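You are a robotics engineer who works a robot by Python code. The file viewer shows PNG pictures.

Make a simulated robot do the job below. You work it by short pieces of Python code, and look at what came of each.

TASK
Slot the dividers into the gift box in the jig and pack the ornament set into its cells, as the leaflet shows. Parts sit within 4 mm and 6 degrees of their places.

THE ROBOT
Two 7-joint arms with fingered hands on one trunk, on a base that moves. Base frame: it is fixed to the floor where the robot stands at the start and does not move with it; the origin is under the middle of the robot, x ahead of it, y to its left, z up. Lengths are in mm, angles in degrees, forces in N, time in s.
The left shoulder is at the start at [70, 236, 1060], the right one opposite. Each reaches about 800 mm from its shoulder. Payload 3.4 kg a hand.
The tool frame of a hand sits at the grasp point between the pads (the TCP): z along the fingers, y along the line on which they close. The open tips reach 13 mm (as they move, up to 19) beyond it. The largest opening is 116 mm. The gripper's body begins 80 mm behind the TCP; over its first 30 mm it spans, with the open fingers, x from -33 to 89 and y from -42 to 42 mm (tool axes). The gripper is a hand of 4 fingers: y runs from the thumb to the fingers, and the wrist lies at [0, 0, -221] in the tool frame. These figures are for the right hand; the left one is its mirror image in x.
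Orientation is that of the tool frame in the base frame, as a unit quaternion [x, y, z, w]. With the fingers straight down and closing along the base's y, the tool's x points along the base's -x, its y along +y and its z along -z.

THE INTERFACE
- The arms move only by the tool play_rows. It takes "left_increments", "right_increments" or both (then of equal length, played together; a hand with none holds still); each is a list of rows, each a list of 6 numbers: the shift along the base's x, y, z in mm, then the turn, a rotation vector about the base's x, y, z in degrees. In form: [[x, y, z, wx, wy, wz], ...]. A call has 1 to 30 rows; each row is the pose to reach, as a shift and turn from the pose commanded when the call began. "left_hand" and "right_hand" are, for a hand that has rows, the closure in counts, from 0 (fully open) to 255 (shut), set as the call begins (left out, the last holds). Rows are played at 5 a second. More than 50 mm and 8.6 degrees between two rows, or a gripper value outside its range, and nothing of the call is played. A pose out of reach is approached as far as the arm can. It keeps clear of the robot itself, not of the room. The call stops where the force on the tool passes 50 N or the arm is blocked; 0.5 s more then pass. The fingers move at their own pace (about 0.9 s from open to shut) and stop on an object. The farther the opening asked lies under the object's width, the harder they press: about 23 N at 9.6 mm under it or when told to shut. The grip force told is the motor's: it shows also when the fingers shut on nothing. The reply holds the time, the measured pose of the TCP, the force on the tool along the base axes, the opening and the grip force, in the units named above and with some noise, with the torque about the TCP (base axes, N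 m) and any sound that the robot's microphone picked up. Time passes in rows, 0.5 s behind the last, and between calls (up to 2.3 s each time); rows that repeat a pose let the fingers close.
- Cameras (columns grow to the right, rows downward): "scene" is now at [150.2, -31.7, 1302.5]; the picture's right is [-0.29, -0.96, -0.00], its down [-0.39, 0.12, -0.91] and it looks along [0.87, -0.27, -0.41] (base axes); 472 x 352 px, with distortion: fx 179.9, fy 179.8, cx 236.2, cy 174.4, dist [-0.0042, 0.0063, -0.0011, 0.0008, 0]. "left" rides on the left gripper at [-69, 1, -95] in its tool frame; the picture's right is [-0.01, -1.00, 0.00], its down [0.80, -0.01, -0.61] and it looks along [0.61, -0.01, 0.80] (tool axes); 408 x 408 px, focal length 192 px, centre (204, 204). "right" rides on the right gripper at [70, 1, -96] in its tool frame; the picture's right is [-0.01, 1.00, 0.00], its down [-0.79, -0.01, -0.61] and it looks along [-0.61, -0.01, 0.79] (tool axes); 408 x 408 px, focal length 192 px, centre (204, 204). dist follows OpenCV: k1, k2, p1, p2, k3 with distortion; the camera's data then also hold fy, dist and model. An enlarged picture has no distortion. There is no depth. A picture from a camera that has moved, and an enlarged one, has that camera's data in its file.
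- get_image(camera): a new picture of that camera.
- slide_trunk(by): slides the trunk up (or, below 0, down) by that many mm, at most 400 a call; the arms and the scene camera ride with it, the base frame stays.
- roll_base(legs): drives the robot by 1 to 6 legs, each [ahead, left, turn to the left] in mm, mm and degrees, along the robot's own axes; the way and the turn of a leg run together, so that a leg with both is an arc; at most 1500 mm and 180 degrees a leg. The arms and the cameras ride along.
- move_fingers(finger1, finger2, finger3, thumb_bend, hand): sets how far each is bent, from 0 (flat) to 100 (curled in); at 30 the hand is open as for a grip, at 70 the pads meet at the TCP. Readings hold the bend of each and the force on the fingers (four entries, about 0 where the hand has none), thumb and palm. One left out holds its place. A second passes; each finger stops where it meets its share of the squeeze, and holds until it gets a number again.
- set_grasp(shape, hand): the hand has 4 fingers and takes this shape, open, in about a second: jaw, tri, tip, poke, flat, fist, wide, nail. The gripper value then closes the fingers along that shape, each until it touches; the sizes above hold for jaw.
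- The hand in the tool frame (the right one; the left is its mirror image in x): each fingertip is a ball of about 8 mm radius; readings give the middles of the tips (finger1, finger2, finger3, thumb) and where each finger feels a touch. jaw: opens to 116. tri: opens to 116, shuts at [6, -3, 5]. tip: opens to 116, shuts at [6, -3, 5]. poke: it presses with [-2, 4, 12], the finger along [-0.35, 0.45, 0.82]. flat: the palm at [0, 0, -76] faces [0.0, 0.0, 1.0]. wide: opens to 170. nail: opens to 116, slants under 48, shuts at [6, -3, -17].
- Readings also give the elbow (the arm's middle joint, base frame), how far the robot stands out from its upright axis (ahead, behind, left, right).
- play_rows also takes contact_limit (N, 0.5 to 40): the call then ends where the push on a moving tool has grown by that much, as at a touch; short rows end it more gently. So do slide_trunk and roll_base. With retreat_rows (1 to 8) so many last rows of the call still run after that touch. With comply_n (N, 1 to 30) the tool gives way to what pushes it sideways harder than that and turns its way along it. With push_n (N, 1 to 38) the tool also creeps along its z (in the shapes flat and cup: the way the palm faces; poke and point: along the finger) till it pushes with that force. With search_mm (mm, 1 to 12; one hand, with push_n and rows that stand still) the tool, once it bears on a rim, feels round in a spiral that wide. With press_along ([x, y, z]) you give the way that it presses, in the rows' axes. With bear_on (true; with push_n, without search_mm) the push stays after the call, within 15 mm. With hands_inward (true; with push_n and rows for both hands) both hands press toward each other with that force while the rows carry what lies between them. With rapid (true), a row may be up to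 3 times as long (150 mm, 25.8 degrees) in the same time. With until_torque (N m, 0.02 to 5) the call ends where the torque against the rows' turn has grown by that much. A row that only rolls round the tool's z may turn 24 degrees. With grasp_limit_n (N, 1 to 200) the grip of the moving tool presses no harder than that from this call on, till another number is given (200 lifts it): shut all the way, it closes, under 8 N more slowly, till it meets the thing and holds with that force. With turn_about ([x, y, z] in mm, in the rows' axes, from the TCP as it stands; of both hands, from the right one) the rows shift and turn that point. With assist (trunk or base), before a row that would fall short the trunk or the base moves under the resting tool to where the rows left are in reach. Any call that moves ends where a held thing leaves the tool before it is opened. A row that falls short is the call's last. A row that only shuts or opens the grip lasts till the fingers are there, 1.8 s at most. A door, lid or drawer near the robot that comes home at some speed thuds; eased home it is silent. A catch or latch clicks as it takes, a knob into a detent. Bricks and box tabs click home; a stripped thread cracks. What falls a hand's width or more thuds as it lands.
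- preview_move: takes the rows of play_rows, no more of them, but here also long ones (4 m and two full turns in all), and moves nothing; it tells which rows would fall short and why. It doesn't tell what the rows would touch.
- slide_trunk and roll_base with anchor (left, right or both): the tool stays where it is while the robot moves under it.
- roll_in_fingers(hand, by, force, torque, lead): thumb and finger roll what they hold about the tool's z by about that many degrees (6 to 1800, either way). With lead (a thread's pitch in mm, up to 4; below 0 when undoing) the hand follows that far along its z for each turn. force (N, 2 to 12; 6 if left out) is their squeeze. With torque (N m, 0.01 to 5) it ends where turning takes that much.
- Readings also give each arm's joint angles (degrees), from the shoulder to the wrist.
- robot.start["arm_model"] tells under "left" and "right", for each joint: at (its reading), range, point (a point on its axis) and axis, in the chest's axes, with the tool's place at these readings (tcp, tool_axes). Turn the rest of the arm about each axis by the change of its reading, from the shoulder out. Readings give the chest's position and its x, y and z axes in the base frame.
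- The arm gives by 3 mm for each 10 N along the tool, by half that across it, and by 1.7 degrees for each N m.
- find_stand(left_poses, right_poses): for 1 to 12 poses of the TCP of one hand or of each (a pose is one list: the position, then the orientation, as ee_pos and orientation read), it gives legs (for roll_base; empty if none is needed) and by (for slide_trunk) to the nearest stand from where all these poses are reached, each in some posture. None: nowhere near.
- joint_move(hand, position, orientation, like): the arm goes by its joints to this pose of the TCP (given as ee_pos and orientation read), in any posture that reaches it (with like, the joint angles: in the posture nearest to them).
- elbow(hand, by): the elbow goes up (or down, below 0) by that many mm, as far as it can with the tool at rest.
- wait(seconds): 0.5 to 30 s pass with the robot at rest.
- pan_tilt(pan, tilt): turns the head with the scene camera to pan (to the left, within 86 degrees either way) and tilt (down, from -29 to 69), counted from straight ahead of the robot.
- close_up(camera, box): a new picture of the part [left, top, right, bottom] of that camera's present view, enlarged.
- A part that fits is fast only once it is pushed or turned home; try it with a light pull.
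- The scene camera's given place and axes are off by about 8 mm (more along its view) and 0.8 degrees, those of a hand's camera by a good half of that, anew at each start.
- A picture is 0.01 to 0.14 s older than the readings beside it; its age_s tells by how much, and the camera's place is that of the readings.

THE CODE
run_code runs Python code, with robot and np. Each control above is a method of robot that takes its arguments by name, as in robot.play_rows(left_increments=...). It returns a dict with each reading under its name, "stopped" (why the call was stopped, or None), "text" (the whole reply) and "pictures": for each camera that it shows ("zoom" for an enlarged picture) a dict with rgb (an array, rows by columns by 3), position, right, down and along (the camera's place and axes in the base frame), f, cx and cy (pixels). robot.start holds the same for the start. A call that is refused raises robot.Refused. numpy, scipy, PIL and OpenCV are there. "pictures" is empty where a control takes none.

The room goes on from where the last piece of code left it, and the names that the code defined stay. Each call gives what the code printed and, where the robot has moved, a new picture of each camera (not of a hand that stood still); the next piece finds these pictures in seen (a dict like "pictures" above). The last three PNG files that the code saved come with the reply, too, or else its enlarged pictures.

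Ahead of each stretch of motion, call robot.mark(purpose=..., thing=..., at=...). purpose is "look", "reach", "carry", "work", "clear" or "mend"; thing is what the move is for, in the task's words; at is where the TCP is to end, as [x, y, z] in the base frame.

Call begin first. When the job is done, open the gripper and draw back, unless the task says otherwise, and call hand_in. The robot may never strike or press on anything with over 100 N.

Request:
begin()

```text
The code runs in /workdir/runs/start0.
clock: 0.0
left_ee_pos: [500.9, -16.5, 1134.5]
left_orientation: [0.0, 1.0, 0.0, -0.001]
left_force: [-0.6, -0.1, -0.1]
left_moment: [0.01, 0.01, -0.03]
left_finger_gap: 115.9
left_gripper_force: 0.0
left_shape: jaw
left_bend: [30.0, 30.0, 30.0, 30.0]
left_finger forces: [0.1, 0.0, 0.0, 0.0, 0.0, 0.1]
left_fingertips: [[-19.1, 66.2, 4.1], [19.2, 66.4, 4.7], [19.2, -65.3, 5.3], [-19.2, -65.6, 5.2]]
left_joint angles: [127.1, -13.5, -100.5, 23.5, -56.9, 115.1, -48.9]
left_elbow: [281.1, 144.3, 1213.3]
right_ee_pos: [308.3, -395.1, 1146.0]
right_orientation: [0.0, 1.0, 0.0, 0.0]
right_force: [0.1, 0.7, 0.2]
right_moment: [0.02, 0.03, -0.02]
right_finger_gap: 116.1
right_gripper_force: 0.0
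right_shape: jaw
right_bend: [30.0, 30.0, 30.0, 30.0]
right_finger forces: [0.0, 0.0, 0.1, 0.0, 0.0, 0.1]
right_fingertips: [[19.1, 65.5, 4.7], [-18.8, 65.9, 4.8], [-19.1, -66.4, 5.8], [20.2, -65.8, 4.8]]
right_joint angles: [21.4, 136.4, 4.1, 99.0, -40.1, 107.3, 99.6]
right_elbow: [22.9, -421.8, 1258.9]
trunk travel left (down, up): [-567.0, 373.0]
robot x, y, heading: [3.5, -4.4, 0.1]
stands out: [596.0, 263.0, 298.0, 494.0]
chest position: [2.2, -2.0, 1061.1]
chest axes: [[1.0, 0.0, -0.002], [0.0, 1.0, 0.0016], [0.002, -0.0016, 1.0]]
head pan, tilt: [-16.9, 24.0]
at 0 s; pictures: scene, right, left
```

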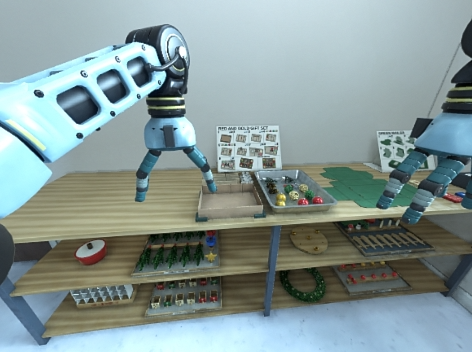

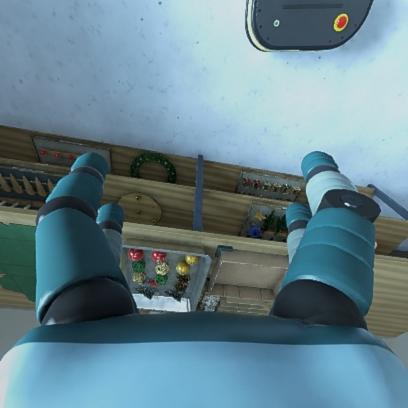

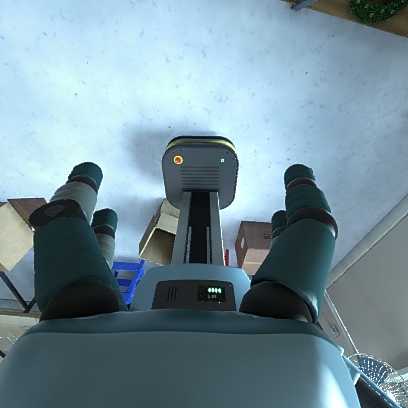

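```python
import cv2, json
from PIL import Image
def save(p,name,scale=1):
    im=Image.fromarray(np.asarray(p['rgb']).astype(np.uint8))
    if scale!=1: im=im.resize((int(im.width*scale),int(im.height*scale)),Image.LANCZOS)
    im.save(name)
print(robot.start.keys())
for k,v in robot.start['pictures']['scene'].items():
    if k!='rgb': print(k,v)
r=robot.close_up(camera='scene',box=[208,118,292,178]); z_leaf=r['pictures']['zoom']; print(z_leaf['rgb'].shape); save(z_leaf,'a.png')
r=robot.close_up(camera='scene',box=[185,160,345,230]); z2=r['pictures']['zoom']; save(z2,'b.png')
print(r['text'])
```

```text
dict_keys(['stopped', 'text', 'clock', 'left_ee_pos', 'left_orientation', 'left_force', 'left_moment', 'left_finger_gap', 'left_gripper_force', 'left_shape', 'left_bend', 'left_finger forces', 'left_fingertips', 'left_joint angles', 'left_elbow', 'right_ee_pos', 'right_orientation', 'right_force', 'right_moment', 'right_finger_gap', 'right_gripper_force', 'right_shape', 'right_bend', 'right_finger forces', 'right_fingertips', 'right_joint angles', 'right_elbow', 'trunk travel left (down, up)', 'robot x, y, heading', 'stands out', 'chest position', 'chest axes', 'head pan, tilt', 'pictures', 'arm_model'])
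position [ 150.2  -31.7 1302.5]
right [-2.913e-01 -9.566e-01 -9.000e-04]
down [-0.3914  0.1201 -0.9123]
along [ 0.8729 -0.2654 -0.4094]
f 179.9
cx 236.2
cy 174.4
fy 179.8
dist [-0.0042  0.0063 -0.0011  0.0008  0.    ]
model radial
age_s 0.104
(351, 472, 3)
2.95 times; it has an f, cx and cy of its own
at 0 s; pictures: a.png, b.png
```

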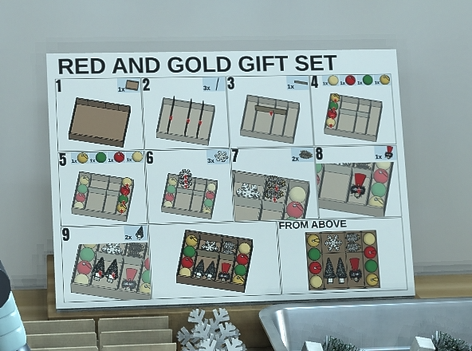

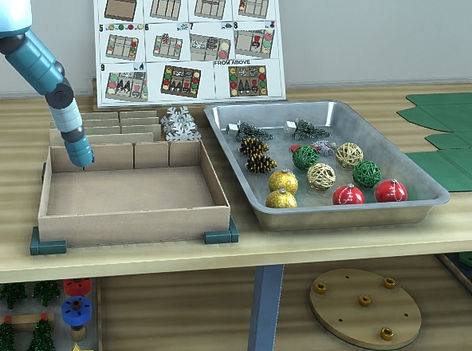

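```python
def zoom(cam,box,name=None,scale=1):
    r=robot.close_up(camera=cam,box=box); z=r['pictures']['zoom']
    if name: save(z,name,scale)
    return z
z=zoom('scene',[213,123,287,177],'a.png',2.5)
z=zoom('scene',[190,165,270,225],'b.png',2)
z=zoom('scene',[252,163,338,220],'c.png',2)
print(robot.start['arm_model'])
```

```text
{'left': {'at': [127.13, -13.5, -100.47, 23.48, -56.93, 115.11, -48.87], 'range': [[-66.0, 170.0], [-23.0, 147.0], [-147.0, 147.0], [2.0, 144.0], [-164.0, 164.0], [-115.0, 115.0], [-172.0, 172.0]], 'point': [[67.8, 170.9, 0.0], [67.8, 237.8, -0.2], [131.4, 218.7, 48.2], [277.5, 146.8, 152.8], [354.4, 111.6, 208.5], [494.9, -11.1, 296.8], [495.1, -11.2, 241.8]], 'axis': [[0.0, -1.0, 0.0016], [-0.6053, 0.0013, 0.796], [-0.7741, 0.2324, -0.5889], [0.6289, 0.1755, -0.7574], [-0.681, 0.5944, -0.4278], [0.6576, 0.7534, 0.0001], [-0.0028, 0.0024, 1.0]], 'slides': [False, False, False, False, False, False, False], 'tcp': [495.5, -11.6, 75.4], 'tool_axes': [[-1.0, -0.0003, -0.0028], [-0.0003, 1.0, -0.0024], [0.0028, -0.0024, -1.0]]}, 'right': {'at': [21.38, 136.39, 4.11, 99.01, -40.13, 107.29, 99.6], 'range': [[-66.0, 170.0], [-23.0, 147.0], [-147.0, 147.0], [2.0, 144.0], [-164.0, 164.0], [-115.0, 115.0], [-172.0, 172.0]], 'point': [[67.8, -167.5, 0.5], [67.8, -234.4, 0.6], [46.1, -290.9, 56.0], [21.4, -421.2, 196.9], [109.3, -425.0, 247.1], [303.3, -392.1, 309.2], [303.5, -392.2, 254.2]], 'axis': [[0.0, -1.0, 0.0016], [-0.9304, -0.0006, -0.3665], [-0.2653, -0.6887, 0.6748], [-0.3187, 0.7232, 0.6127], [0.9403, 0.1597, 0.3007], [-0.1666, 0.986, -0.0026], [0.0041, -0.0019, -1.0]], 'slides': [False, False, False, False, False, False, False], 'tcp': [304.2, -392.5, 87.7], 'tool_axes': [[-1.0, 0.0002, -0.0041], [0.0002, 1.0, -0.0019], [0.0041, -0.0019, -1.0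]]}}
at 0 s; pictures: a.png, b.png, c.png
```

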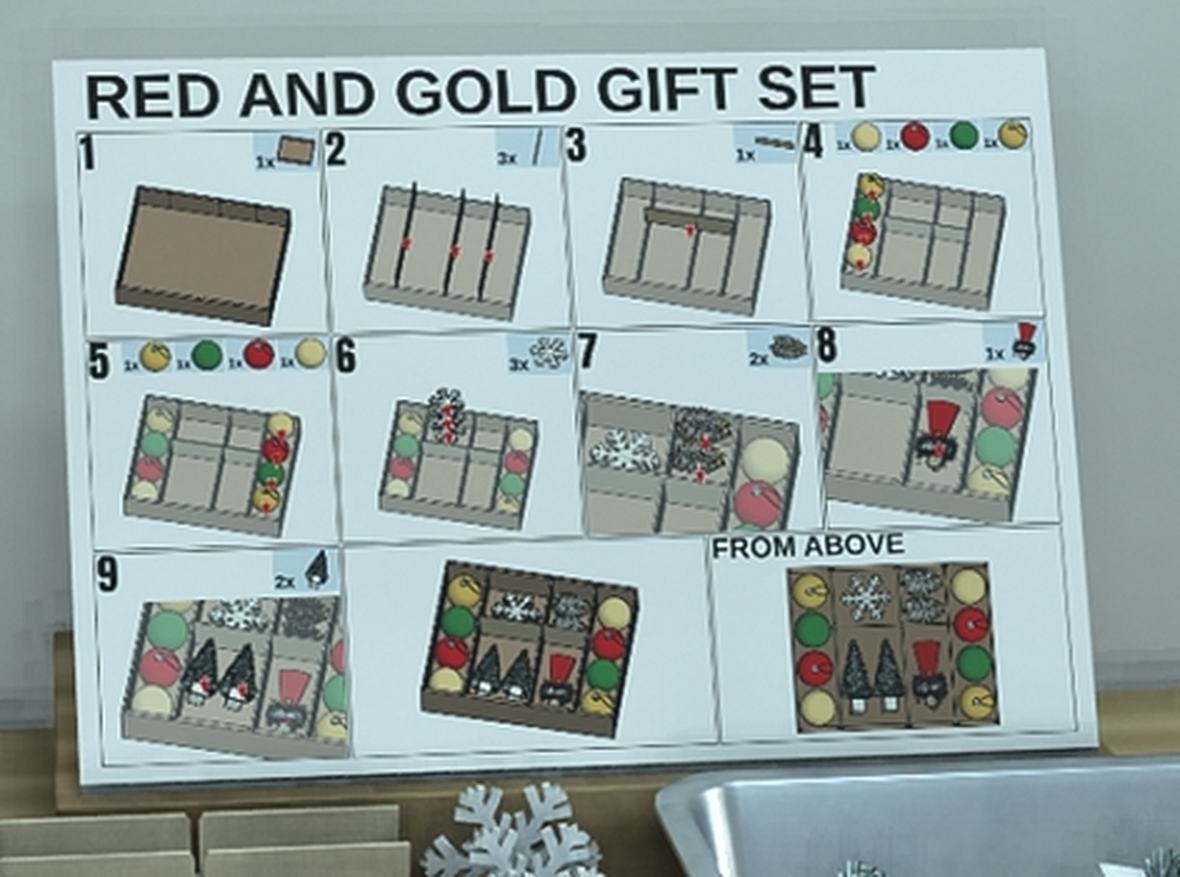

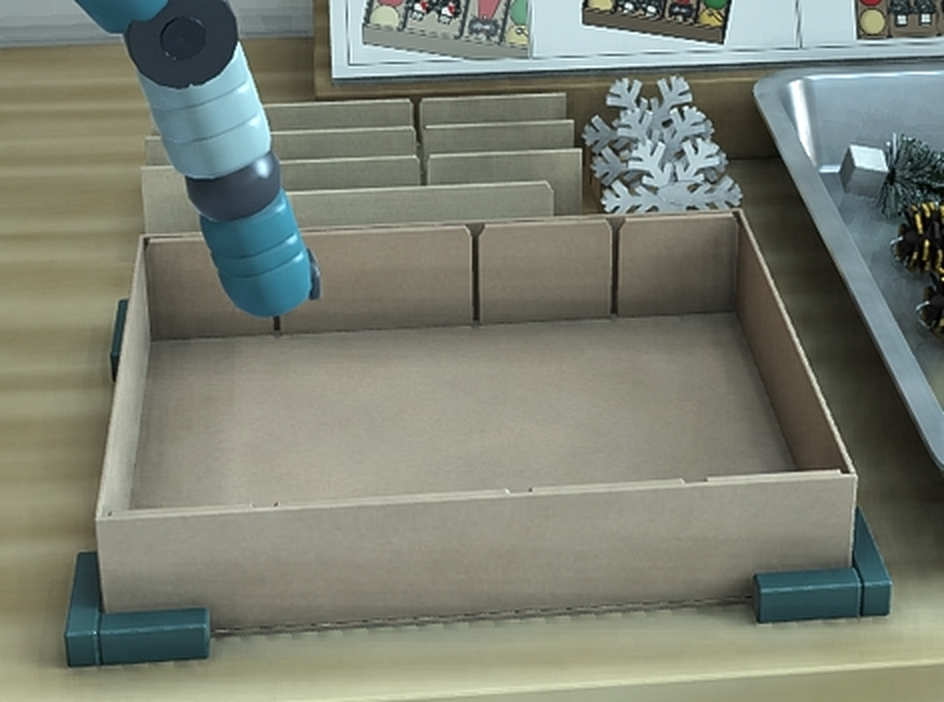

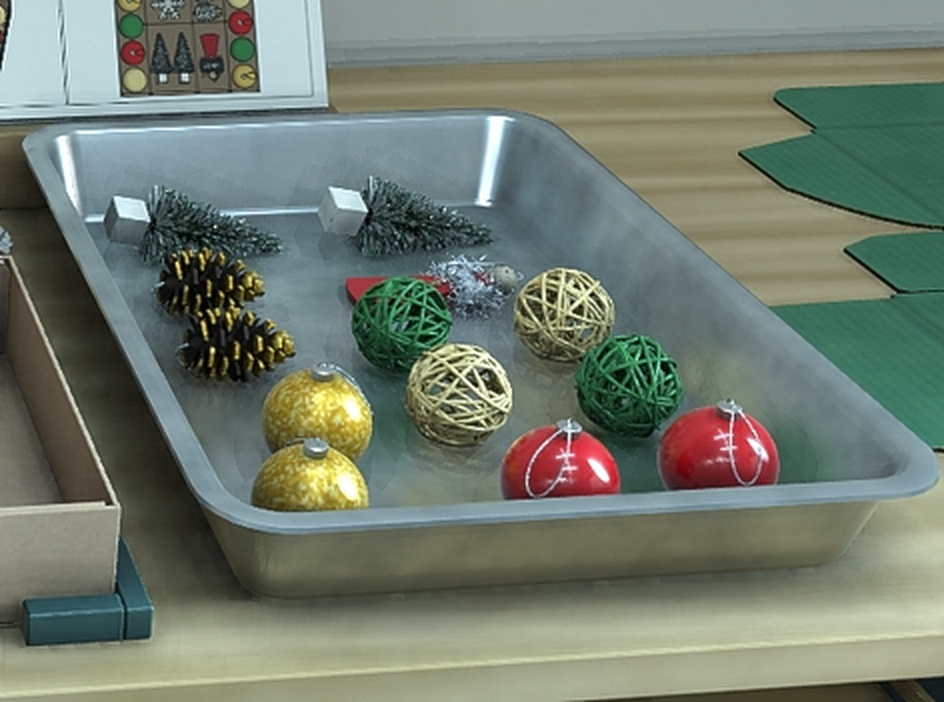

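```python
def ray(p,u,v):
    x=(u-p['cx'])/p['f']; y=(v-p['cy'])/p.get('fy',p['f'])
    if 'dist' in p and p['dist'] is not None and np.any(np.array(p['dist'])!=0):
        K=np.array([[p['f'],0,p['cx']],[0,p.get('fy',p['f']),p['cy']],[0,0,1.]])
        x,y=cv2.undistortPoints(np.array([[[u,v]]],float),K,np.array(p['dist'],float))[0,0]
    d=np.array(p['right'])*x+np.array(p['down'])*y+np.array(p['along'])
    return np.array(p['position'],float), d/np.linalg.norm(d)
def onz(p,u,v,z):
    o,d=ray(p,u,v); return o+d*(z-o[2])/d[2]
def tri(*obs):
    A=np.zeros((3,3));b=np.zeros(3);rs=[]
    for p,u,v in obs:
        o,d=ray(p,u,v);M=np.eye(3)-np.outer(d,d);A+=M;b+=M@o;rs.append((o,M))
    X=np.linalg.solve(A,b)
    return X,[round(float(np.linalg.norm(M@(X-o))),1) for o,M in rs]
def proj(p,X):
    X=np.asarray(X,float)-np.array(p['position'])
    a=X@np.array(p['along']); x=X@np.array(p['right'])/a; y=X@np.array(p['down'])/a
    if 'dist' in p and p['dist'] is not None:
        k1,k2,p1,p2,k3=p['dist']; r2=x*x+y*y; rad=1+k1*r2+k2*r2*r2+k3*r2**3
        x,y=x*rad+2*p1*x*y+p2*(r2+2*x*x), y*rad+p1*(r2+2*y*y)+2*p2*x*y
    return np.stack([x*p['f']+p['cx'], y*p.get('fy',p['f'])+p['cy']],-1)
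np.set_printoptions(precision=1,suppress=True,linewidth=160)
zs0=zoom('scene',[185,160,345,240],'a.png',2.5)
zr0=zoom('right',[115,215,295,320],'b.png',2.5)
print({k:v for k,v in zr0.items() if k!='rgb'},zr0['rgb'].shape)
print({k:v for k,v in zs0.items() if k!='rgb'},zs0['rgb'].shape)
```

```text
{'position': array([ 239.9, -395.9, 1242.5]), 'right': array([0., 1., 0.]), 'down': array([ 0.8, -0. ,  0.6]), 'along': array([ 0.6, -0. , -0.8]), 'f': 436.4, 'cx': 201.7, 'cy': 60.1, 'age_s': 0.095} (408, 408, 3)
{'position': array([ 150.2,  -31.7, 1302.5]), 'right': array([-0.3, -1. , -0. ]), 'down': array([-0.4,  0.1, -0.9]), 'along': array([ 0.9, -0.3, -0.4]), 'f': 530.4, 'cx': 151.2, 'cy': 99.5, 'age_s': 0.104} (351, 472, 3)
at 0 s; pictures: a.png, b.png
```

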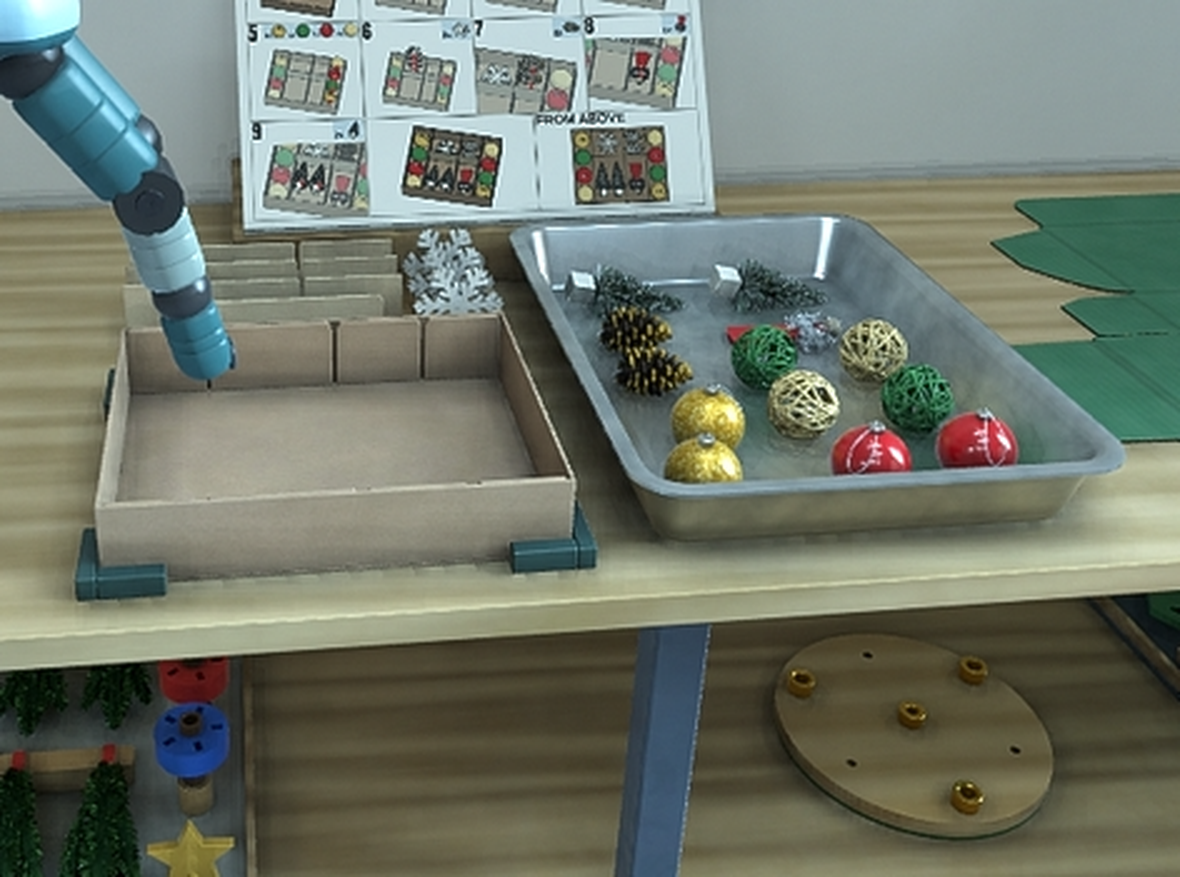

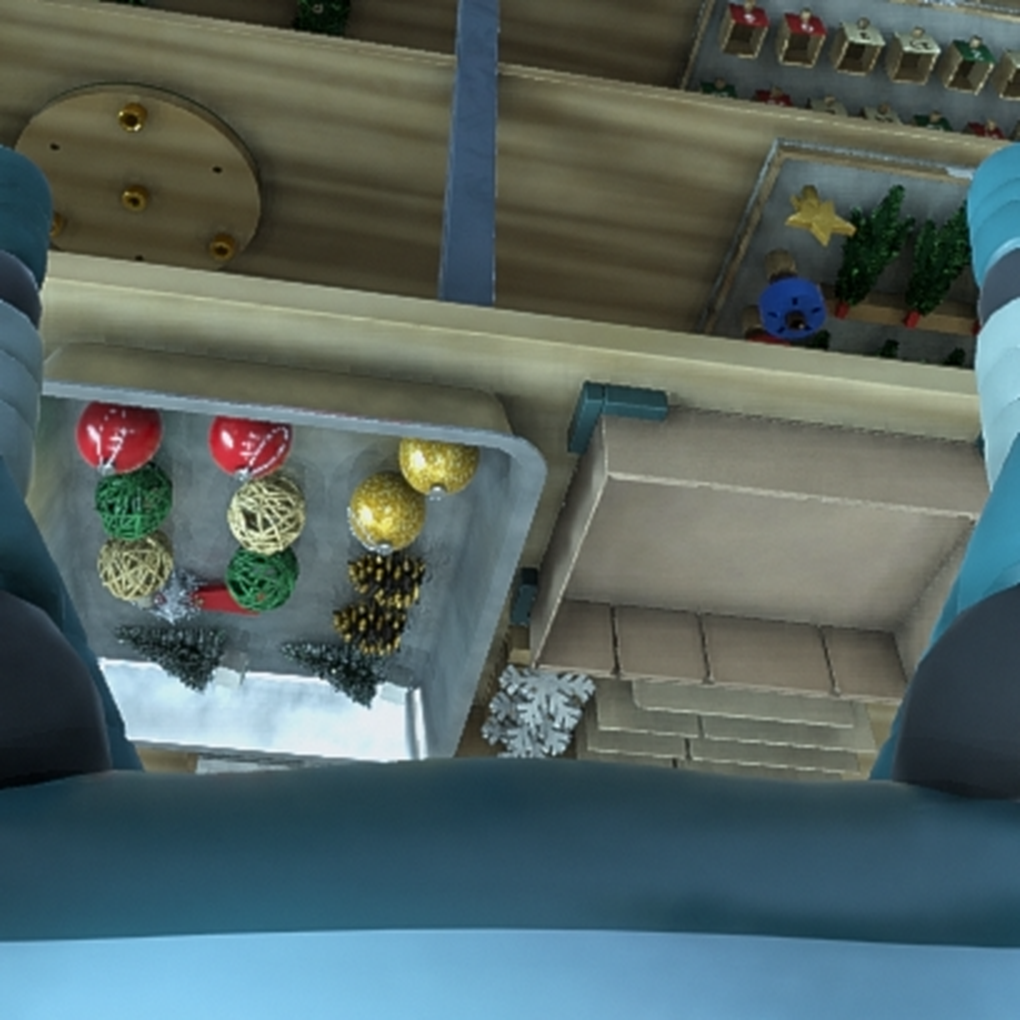

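```python
s=2.5
def T(a,b): return tri((zs0,a[0]/s,a[1]/s),(zr0,b[0]/s,b[1]/s))
for n,a,b in [('box FR top',(574,478),(607,475)),('box BR top',(501,313),(535,665)),('slot3 top',(421,318),(613,675)),('slot2 top',(334,321),(708,683)),('slot2 bot',(335,383),(703,614)),('slot3 bot',(423,378),(613,607)),('red R',(977,451),(119,432)),('gold back',(708,421),(387,512)),('straw',(804,403),(266,514)),('straw2',(873,350),(135,566)),('green',(918,397),(133,500)),('jig bottom',(596,567),(584,382))]:
    print(n,T(a,b))
```

```text
box FR top (array([ 766. , -341.9,  851.5]), [5.9, 5.9])
box BR top (array([ 983.1, -381.9,  851. ]), [4.8, 4.8])
slot3 top (array([1006.6, -325.9,  845. ]), [6.1, 6.1])
slot2 top (array([1011.3, -258.5,  849.6]), [5.4, 5.4])
slot2 bot (array([1002.5, -256. ,  802. ]), [6.0, 6.0])
slot3 bot (array([ 992.5, -323.1,  801.1]), [6.4, 6.4])
red R (array([ 751.8, -626.8,  827.4]), [7.3, 7.3])
gold back (array([ 835.8, -475.9,  826.8]), [6.0, 6.0])
straw (array([ 837.8, -552.9,  826.4]), [5.9, 5.9])
straw2 (array([ 889.3, -646.4,  828.5]), [7.1, 7.1])
green (array([ 819.5, -633.1,  827.9]), [6.1, 6.1])
jig bottom (array([ 749.8, -352.5,  795.5]), [6.4, 6.4])
at 0 s; pictures: none, as the robot has not moved
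```

```python
for n,a,z in [('edgeL',(0,638),798),('edgeR',(1180,563),798),('FL top',(97,507),850),('FR',(574,478),850),('BR',(501,313),850),('BL',(125,329),850),('tray FR',(1125,460),850),('trayBR',(850,215),850),('trayBL',(510,232),850),('trayFL',(640,490),850),('div back L',(125,248),850),('div back R',(392,239),850),('leaf L',(245,230),850),('leaf R',(715,212),850)]:
    print(n,onz(zs0,a[0]/s,a[1]/s,z))
sc=robot.start['pictures']['scene']
print(onz(sc,20,237,798),onz(sc,360,214,798))
```

```text
edgeL [777.   0. 798.]
edgeR [ 636.8 -688.8  798. ]
FL top [812. -62. 850.]
FR [ 758.2 -339.6  850. ]
BR [ 974.9 -379.1  850. ]
BL [1031.7 -105.4  850. ]
tray FR [ 677.  -671.6  850. ]
trayBR [1062.4 -744.7  850. ]
trayBL [1115.4 -443.5  850. ]
trayFL [ 735.2 -371.8  850. ]
div back L [1178.4 -123.5  850. ]
div back R [1130.8 -342.3  850. ]
leaf L [1186.3 -227.1  850. ]
leaf R [1103.5 -634.3  850. ]
[904.7 608.2 798. ] [ 633.8 -771.6  798. ]
at 0 s; pictures: none, as the robot has not moved
```

```python
pl=robot.start['pictures']['left']; pr=robot.start['pictures']['right']
print(tri((pr,341,22),(pl,177,159)))
print(tri((pr,276,23),(pl,222,160)))
for z in (100,200,250,300): print(z,onz(pl,200,136,z),onz(pr,300,51,z),onz(pl,200,143,z))
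zoom('left',[130,110,270,250],'a.png',2)
zoom('scene',[0,150,472,351],'b.png',2)
from scipy.spatial.transform import Rotation as Rot
th=np.radians(-11.3)
U=np.array([np.cos(th),np.sin(th),0]);V=np.array([-np.sin(th),np.cos(th),0])
def B(u,v,z): return U*u+V*v+np.array([0,0,z])
def qdown(yaw): # yaw of the tool about z from the start orientation
    return (Rot.from_euler('z',yaw,degrees=True)*Rot.from_quat([0,1,0,0])).as_quat()
for yaw in (-11,79,-101,169):
    print(yaw,robot.find_stand(right_poses=[list(B(1170,-60,850))+list(qdown(yaw))])['text'])
```

```text
(array([136.4, 123.3, 258.7]), [5.3, 5.3])
(array([ 135.7, -119.6,  261.7]), [6.6, 6.6])
100 [204.7   5.8 100. ] [221.   52.6 100. ] [163.4   5.9 100. ]
200 [237.    3.9 200. ] [222.6  13.3 200. ] [199.5   4.  200. ]
250 [253.2   2.9 250. ] [223.5  -6.3 250. ] [217.5   3.  250. ]
300 [269.4   2.  300. ] [224.3 -25.9 300. ] [235.5   2.  300. ]
-11 legs: [[525.0, 0.0, 0.0], [0.0, 0.0, 30.0]]
by: 0.0
79 legs: [[525.0, 0.0, 0.0], [0.0, 0.0, 30.0]]
by: 0.0
-101 legs: [[525.0, 0.0, 0.0], [0.0, 0.0, 30.0]]
by: 0.0
169 legs: [[525.0, 0.0, 0.0], [0.0, 0.0, 30.0]]
by: 0.0
at 0 s; pictures: scene, a.png, b.png
```

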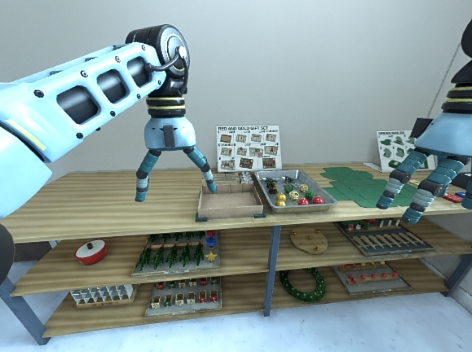

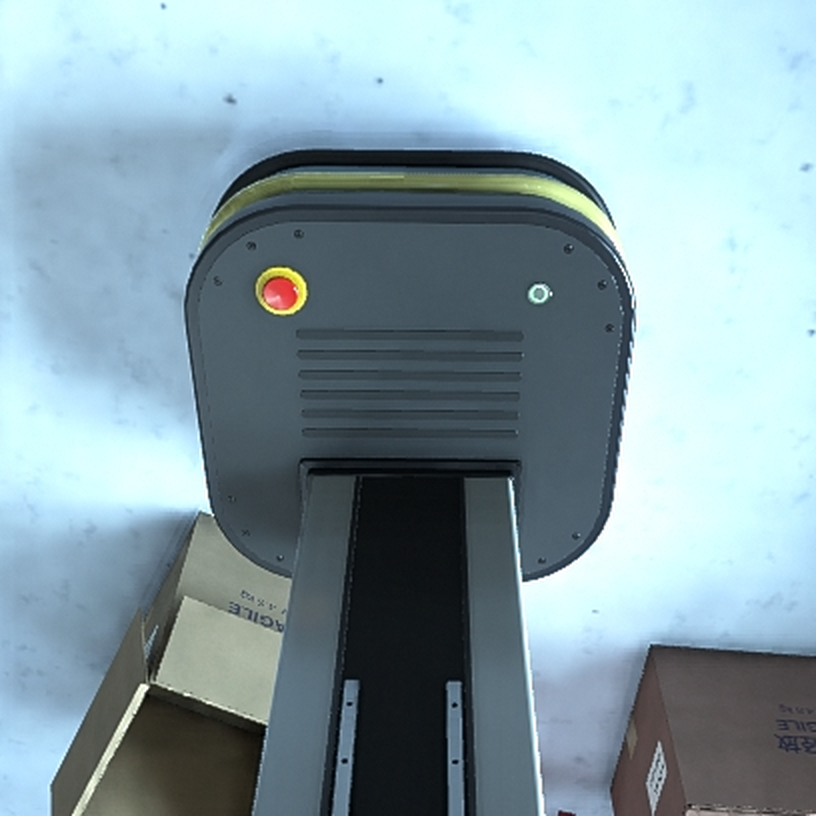

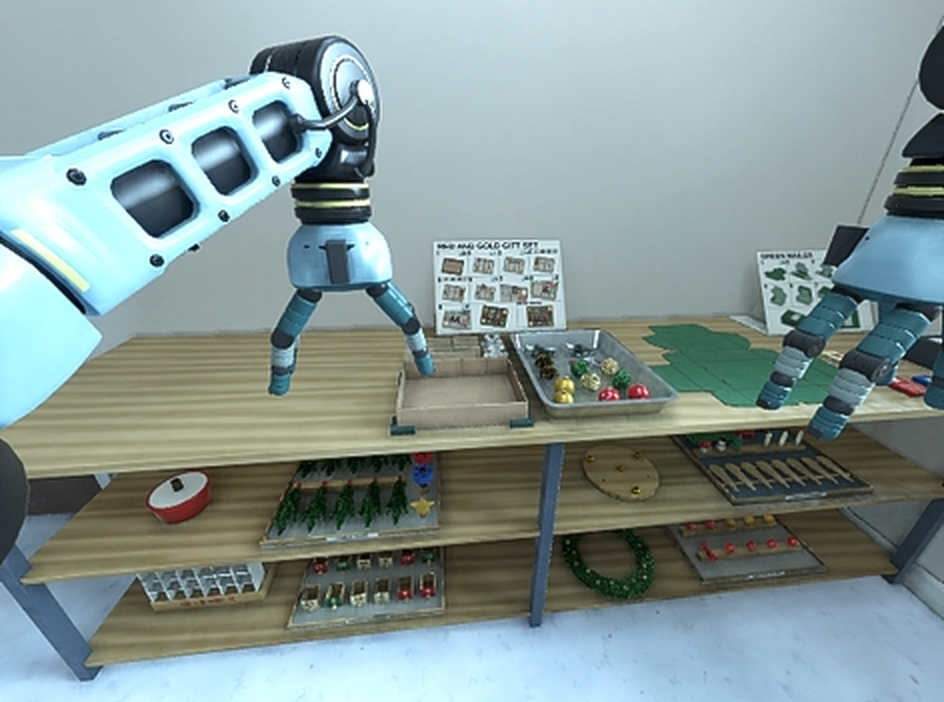

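```python
zs1=zoom('scene',[195,165,265,215],'a.png',2.5)
zr1=zoom('right',[195,270,265,325],'b.png',2.5)
AM=robot.start['arm_model']
for h in ('left','right'):
    P=np.array(AM[h]['point']); print(h,[np.linalg.norm(P[i+1]-P[i]).round(1) for i in range(6)], np.linalg.norm(P[3]-P[1]),np.linalg.norm(P[5]-P[3]))
def fk(h,q,full=False):
    m=AM[h]; Rm=np.eye(3); t=np.zeros(3); pts=[];axs=[]
    for i in range(7):
        p=np.array(m['point'][i]);a=np.array(m['axis'][i]);a=a/np.linalg.norm(a)
        pts.append(Rm@p+t);axs.append(Rm@a)
        Ri=Rot.from_rotvec(a*np.radians(q[i]-m['at'][i])).as_matrix()
        t=Rm@(p-Ri@p)+t; Rm=Rm@Ri
    tcp=Rm@np.array(m['tcp'])+t; Rt=Rm@np.array(m['tool_axes']).T
    return (tcp,Rt,np.array(pts),np.array(axs)) if full else (tcp,Rt)
for e in (2,10,20,30,45,60,90):
    q=list(AM['right']['at']);q[3]=e
    _,_,P,_=fk('right',q,True);print(e,np.linalg.norm(P[5]-P[1]))
```

```text
left [np.float64(66.9), np.float64(82.2), np.float64(193.5), np.float64(101.3), np.float64(206.4), np.float64(55.0)] 275.07106354540457 304.8461415206038
right [np.float64(66.9), np.float64(82.1), np.float64(193.5), np.float64(101.3), np.float64(206.3), np.float64(55.0)] 274.91978830197 304.83718605183327
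2 577.8031447460213
10 579.7123896368563
20 578.1380838877129
30 572.1756698325592
45 555.1135691639814
60 528.5835903356117
90 449.11275384783613
at 0 s; pictures: a.png, b.png
```

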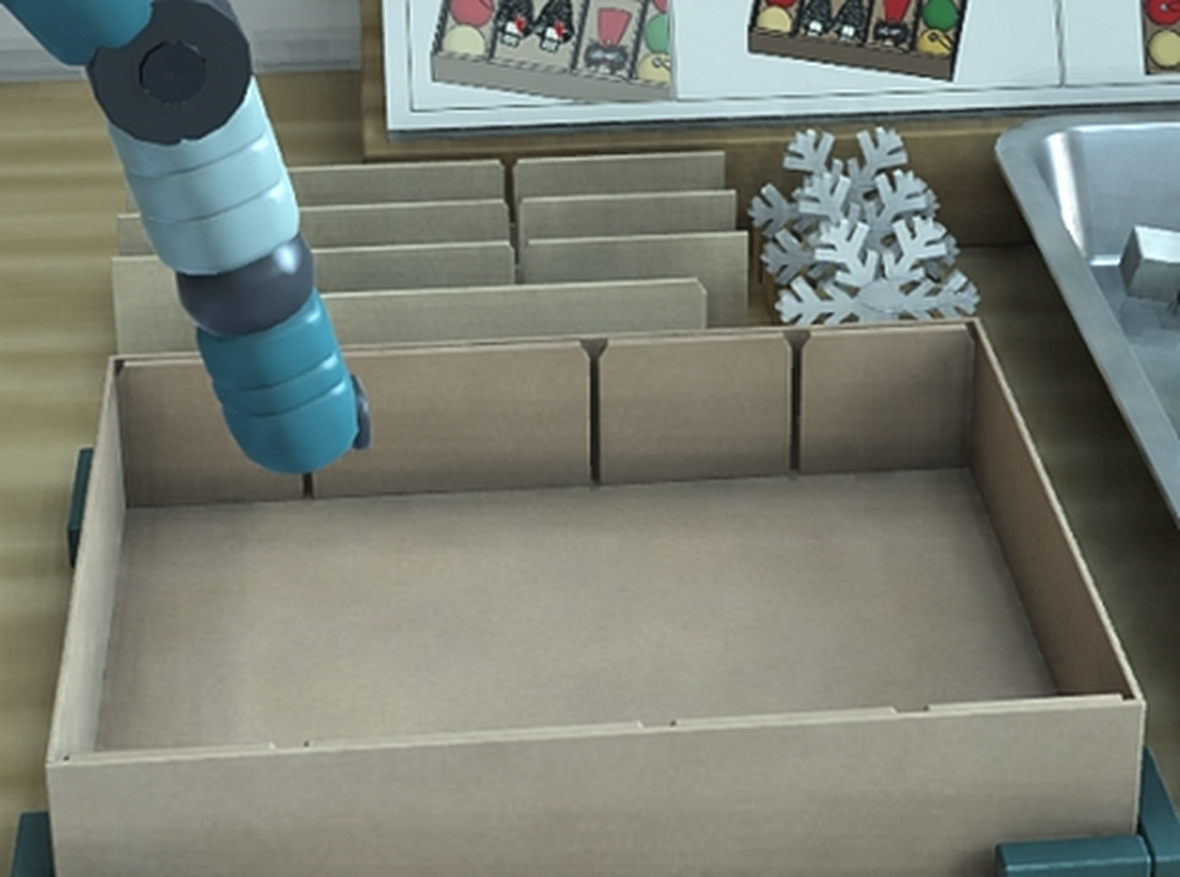

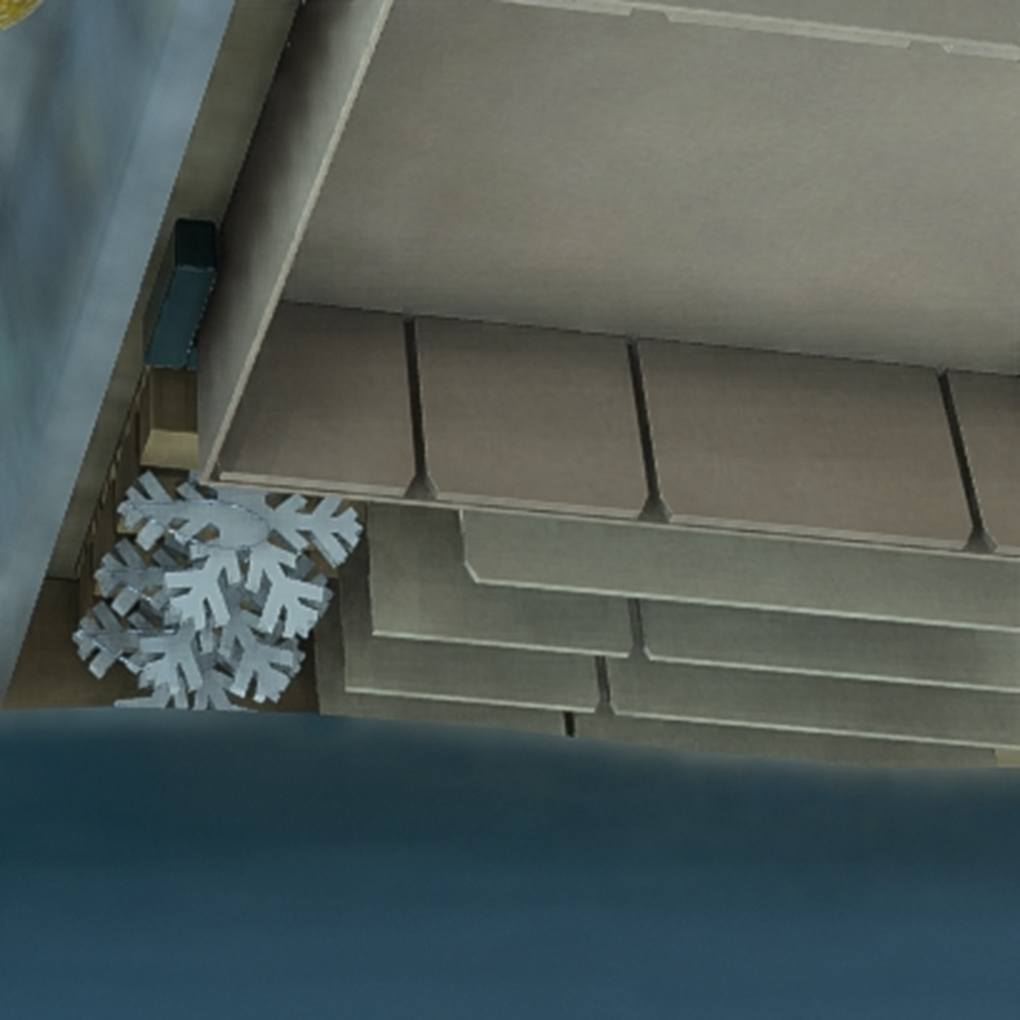

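```python
def uvz(X): X=np.asarray(X); return np.array([X@U,X@V,X[2]])
def T1(a,b):
    X,e=tri((zs1,a[0]/s,a[1]/s),(zr1,b[0]/s,b[1]/s)); return uvz(X),e
for n,a,b in [('box BR',(977,320),(200,483)),('slot3 bot',(795,475),(409,316)),('slot2 bot',(595,486),(631,340)),('slot1 bot',(309,499),(942,371)),('slot2 top',(594,338),(655,520)),('cross top R',(699,279),(476,582)),('L1 top R',(747,231),(372,634)),('L2 top R',(736,190),(346,691)),('L1 notch',(520,241),(638,657)),('L2 notch',(513,199),(602,712)),('flake1 ctr',(880,299),(238,521)),('flake1 topL',(835,221),(301,636)),('front slot2',(657,724),(930,48)),('front slot3',(912,709),(650,16))]:
    print(n,T1(a,b))
for a in [(724,151),(736,190),(747,231),(699,279),(111,258)]: print(uvz(onz(zs1,a[0]/s,a[1]/s,856)))
```

```text
box BR (array([1044.3, -183.5,  850.2]), [6.1, 6.1])
slot3 bot (array([1038.9, -122.1,  797.9]), [6.4, 6.4])
slot2 bot (array([1041.3,  -54.7,  796.5]), [6.8, 6.8])
slot1 bot (array([1041.2,   40.6,  796.7]), [6.4, 6.4])
slot2 top (array([1042.4,  -55.5,  850.3]), [5.4, 5.4])
cross top R (array([1086.5,  -94.7,  849.1]), [6.1, 6.1])
L1 top R (array([1124.8, -115.7,  848.2]), [5.8, 5.8])
L2 top R (array([1158.4, -115.6,  849.2]), [6.0, 6.0])
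L1 notch (array([1124.7,  -35. ,  848.1]), [5.8, 5.8])
L2 notch (array([1163.8,  -34.2,  846.6]), [5.8, 5.8])
flake1 ctr (array([1101.2, -160.2,  830.6]), [5.8, 5.8])
flake1 topL (array([1099.4, -143.5,  862.6]), [5.8, 5.8])
front slot2 (array([823.5, -56.7, 848.5]), [5.8, 5.8])
front slot3 (array([ 822.4, -124.4,  849.4]), [5.9, 5.9])
[1163.8 -112.   856. ]
[1129.1 -112.5  856. ]
[1094.7 -112.5  856. ]
[1058.9  -92.3  856. ]
[1094.9  104.7  856. ]
at 0 s; pictures: none, as the robot has not moved
```

```python
zb=zoom('left',[130,110,270,250])
for a in [(400,207),(290,209),(240,222),(205,255),(186,300),(197,400),(210,500),(540,212),(590,235),(625,275),(636,320),(622,420)]:
    print(a,onz(zb,a[0]/2,a[1]/2,245))
for a in [(400,150),(290,152),(250,165),(220,200),(520,154),(570,172),(600,205)]:
    print('low',a,onz(zb,a[0]/2,a[1]/2,40),onz(zb,a[0]/2,a[1]/2,100))
for a in [(400,173),(290,175),(245,188),(215,220),(203,250)]:
    print('yel',a,onz(zb,a[0]/2,a[1]/2,170))
for a in [(300,51),(262,50),(250,40),(246,20),(335,48),(358,33),(372,8)]:
    print('r',a,onz(pr,a[0],a[1],40),onz(pr,a[0],a[1],245))
print('leg',uvz(onz(sc,268,314,0)),uvz(onz(pr,199,154,0)))
q=list(AM['right']['at']);q[3]=144
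_,_,P,_=fk('right',q,True);print(np.linalg.norm(P[5]-P[1]))
```

```text
(400, 207) [202.2  10.4 245. ]
(290, 209) [199.2 109.1 245. ]
(240, 222) [186.7 155.  245. ]
(205, 255) [155.  190.2 245. ]
(186, 300) [110.1 213.2 245. ]
(197, 400) [  2.1 215.4 245. ]
(210, 500) [-120.2  215.7  245. ]
(540, 212) [ 199.  -115.3  245. ]
(590, 235) [ 178.1 -162.3  245. ]
(625, 275) [ 139.9 -198.5  245. ]
(636, 320) [  94.4 -214.3  245. ]
(622, 420) [ -16.2 -213.5  245. ]
low (400, 150) [186.6  15.5  40. ] [205.9  13.9 100. ]
low (290, 152) [183.2 131.1  40. ] [202.7 123.6 100. ]
low (250, 165) [169.1 174.3  40. ] [189.3 164.7 100. ]
low (220, 200) [131. 210.  40.] [153.2 198.6 100. ]
low (520, 154) [ 183.8 -110.7   40. ] [ 203.3 -105.9  100. ]
low (570, 172) [ 165.4 -164.9   40. ] [ 185.9 -157.3  100. ]
low (600, 205) [ 130.1 -200.3   40. ] [ 152.3 -191.   100. ]
yel (400, 173) [207.   12.2 170. ]
yel (290, 175) [203.9 116.4 170. ]
yel (245, 188) [191.  160.2 170. ]
yel (215, 220) [159.2 192.2 170. ]
yel (203, 250) [128.5 207.3 170. ]
r (300, 51) [220.   76.1  40. ] [223.4  -4.4 245. ]
r (262, 50) [ 214.1 -110.6   40. ] [ 218.5 -159.2  245. ]
r (250, 40) [ 176.2 -174.2   40. ] [ 187. -212.  245.]
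r (246, 20) [ 106.5 -201.6   40. ] [ 129.3 -234.7  245. ]
r (335, 48) [210.4 243.   40. ] [215.5 134.1 245. ]
r (358, 33) [156.7 329.   40. ] [170.9 205.4 245. ]
r (372, 8) [ 74.  351.7  40. ] [102.3 224.2 245. ]
leg [ 820.8 -272.6   -0. ] [ 830.  -276.3    0. ]
234.7423092467495
at 0 s; pictures: 018_zoom.png
```

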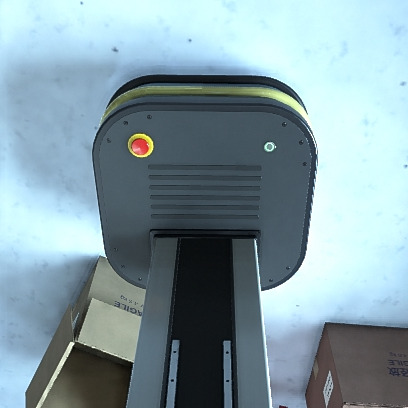

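```python
tgt=B(500,55,0); d=tgt[:2]-np.array([3.5,-4.4]); t=np.radians(13.6)
Vm=np.array([[np.sin(t)/t,-(1-np.cos(t))/t],[(1-np.cos(t))/t,np.sin(t)/t]])
leg=np.linalg.solve(Vm,d); print(leg)
robot.mark(purpose='reach',thing='gift box and dividers on the bench',at=[float(x) for x in B(946,-173,1146)])
r=robot.roll_base(legs=[[float(leg[0]),float(leg[1]),13.6]]); print(r['text'])
r=robot.pan_tilt(pan=-48,tilt=46); print(r['text']); last=r
```

```text
[490.5 -98.5]
clock: 3.6
left_ee_pos: [986.9, 64.0, 1131.5]
left_orientation: [-0.119, 0.993, 0.001, -0.002]
left_force: [-0.2, -0.3, 0.0]
left_moment: [-0.02, -0.02, -0.02]
left_finger_gap: 115.9
left_gripper_force: 0.1
left_shape: jaw
left_bend: [30.0, 30.0, 30.0, 30.0]
left_finger forces: [0.1, 0.0, 0.0, 0.0, 0.0, 0.0]
left_fingertips: [[-19.1, 66.2, 4.1], [19.2, 66.4, 4.7], [19.2, -65.3, 5.3], [-19.2, -65.6, 5.2]]
left_joint angles: [127.0, -13.8, -100.6, 22.8, -57.0, 115.3, -49.2]
left_elbow: [737.0, 167.4, 1213.3]
right_ee_pos: [890.4, -352.7, 1144.6]
right_orientation: [-0.119, 0.993, 0.001, -0.002]
right_force: [-1.1, -0.2, -1.0]
right_moment: [0.01, -0.01, -0.02]
right_finger_gap: 116.1
right_gripper_force: 0.1
right_shape: jaw
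right_bend: [30.0, 30.0, 30.0, 30.0]
right_finger forces: [0.0, 0.0, 0.0, 0.1, 0.1, 0.0]
right_fingertips: [[19.1, 65.5, 4.7], [-18.8, 65.9, 4.8], [-19.1, -66.4, 5.8], [20.2, -65.8, 4.8]]
right_joint angles: [21.2, 136.4, 4.2, 98.9, -40.1, 107.3, 99.6]
right_elbow: [621.3, -444.6, 1256.7]
trunk travel left (down, up): [-567.0, 373.0]
robot x, y, heading: [495.3, -38.0, 13.5]
stands out: [597.0, 263.0, 298.0, 494.0]
chest position: [499.0, -40.0, 1060.8]
chest axes: [[0.9718, 0.236, -0.0027], [-0.2359, 0.9718, 0.0016], [0.003, -0.0009, 1.0]]
head pan, tilt: [-16.9, 24.0]
clock: 5.0
left_ee_pos: [986.3, 64.1, 1133.5]
left_orientation: [-0.119, 0.993, 0.001, -0.001]
left_force: [-0.4, 0.2, 0.9]
left_moment: [-0.01, 0.02, -0.02]
left_finger_gap: 115.9
left_gripper_force: 0.1
left_shape: jaw
left_bend: [30.0, 30.0, 30.0, 30.0]
left_finger forces: [0.0, 0.0, 0.0, 0.0, 0.0, 0.0]
left_fingertips: [[-19.1, 66.2, 4.1], [19.2, 66.4, 4.7], [19.2, -65.3, 5.3], [-19.2, -65.6, 5.2]]
left_joint angles: [127.0, -13.8, -100.5, 22.9, -57.0, 115.3, -49.2]
left_elbow: [737.0, 167.4, 1213.3]
right_ee_pos: [889.0, -351.4, 1145.0]
right_orientation: [-0.119, 0.993, 0.001, -0.002]
right_force: [-0.5, 0.3, 0.1]
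right_moment: [-0.01, -0.01, -0.01]
right_finger_gap: 116.1
right_gripper_force: 0.0
right_shape: jaw
right_bend: [30.0, 30.0, 30.0, 30.0]
right_finger forces: [0.0, 0.0, 0.1, 0.1, 0.1, 0.1]
right_fingertips: [[19.1, 65.5, 4.7], [-18.8, 65.9, 4.8], [-19.1, -66.4, 5.8], [20.2, -65.8, 4.8]]
right_joint angles: [21.3, 136.4, 4.1, 98.9, -40.1, 107.3, 99.6]
right_elbow: [618.7, -446.1, 1259.6]
trunk travel left (down, up): [-567.0, 373.0]
robot x, y, heading: [495.3, -38.0, 13.5]
stands out: [596.0, 263.0, 298.0, 494.0]
chest position: [499.8, -41.0, 1061.5]
chest axes: [[0.9718, 0.2359, -0.002], [-0.2359, 0.9718, 0.0016], [0.0024, -0.0011, 1.0]]
head pan, tilt: [-48.0, 46.1]
at 5 s; pictures: scene, right, left
```

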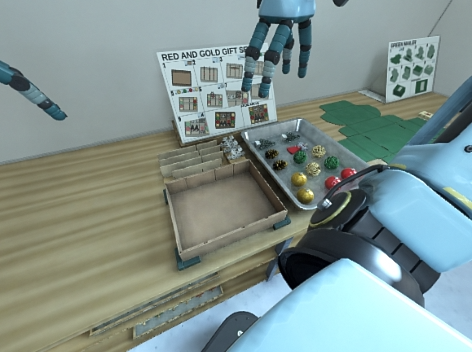

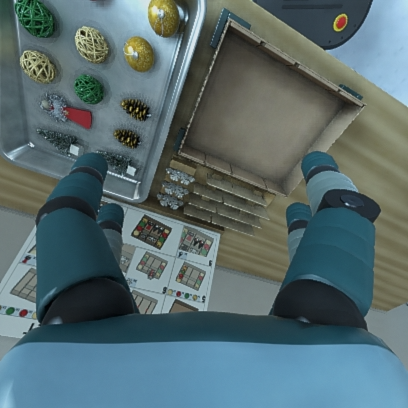

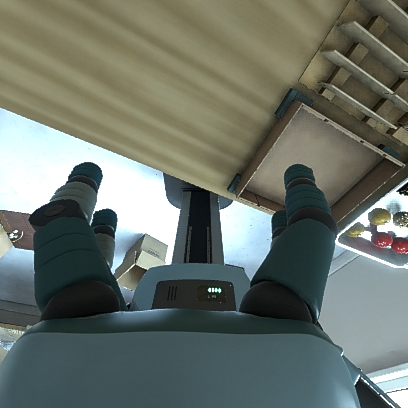

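```python
P1={k:v for k,v in seen.items()}
zl_above=zoom('scene',[238,96,278,130],'a.png',2.5)
zl_above_r=zoom('right',[122,205,182,255],'b.png',2.5)
z=zoom('scene',[175,95,250,145],'c.png',2.5)
```

```text
at 5 s; pictures: a.png, b.png, c.png
```

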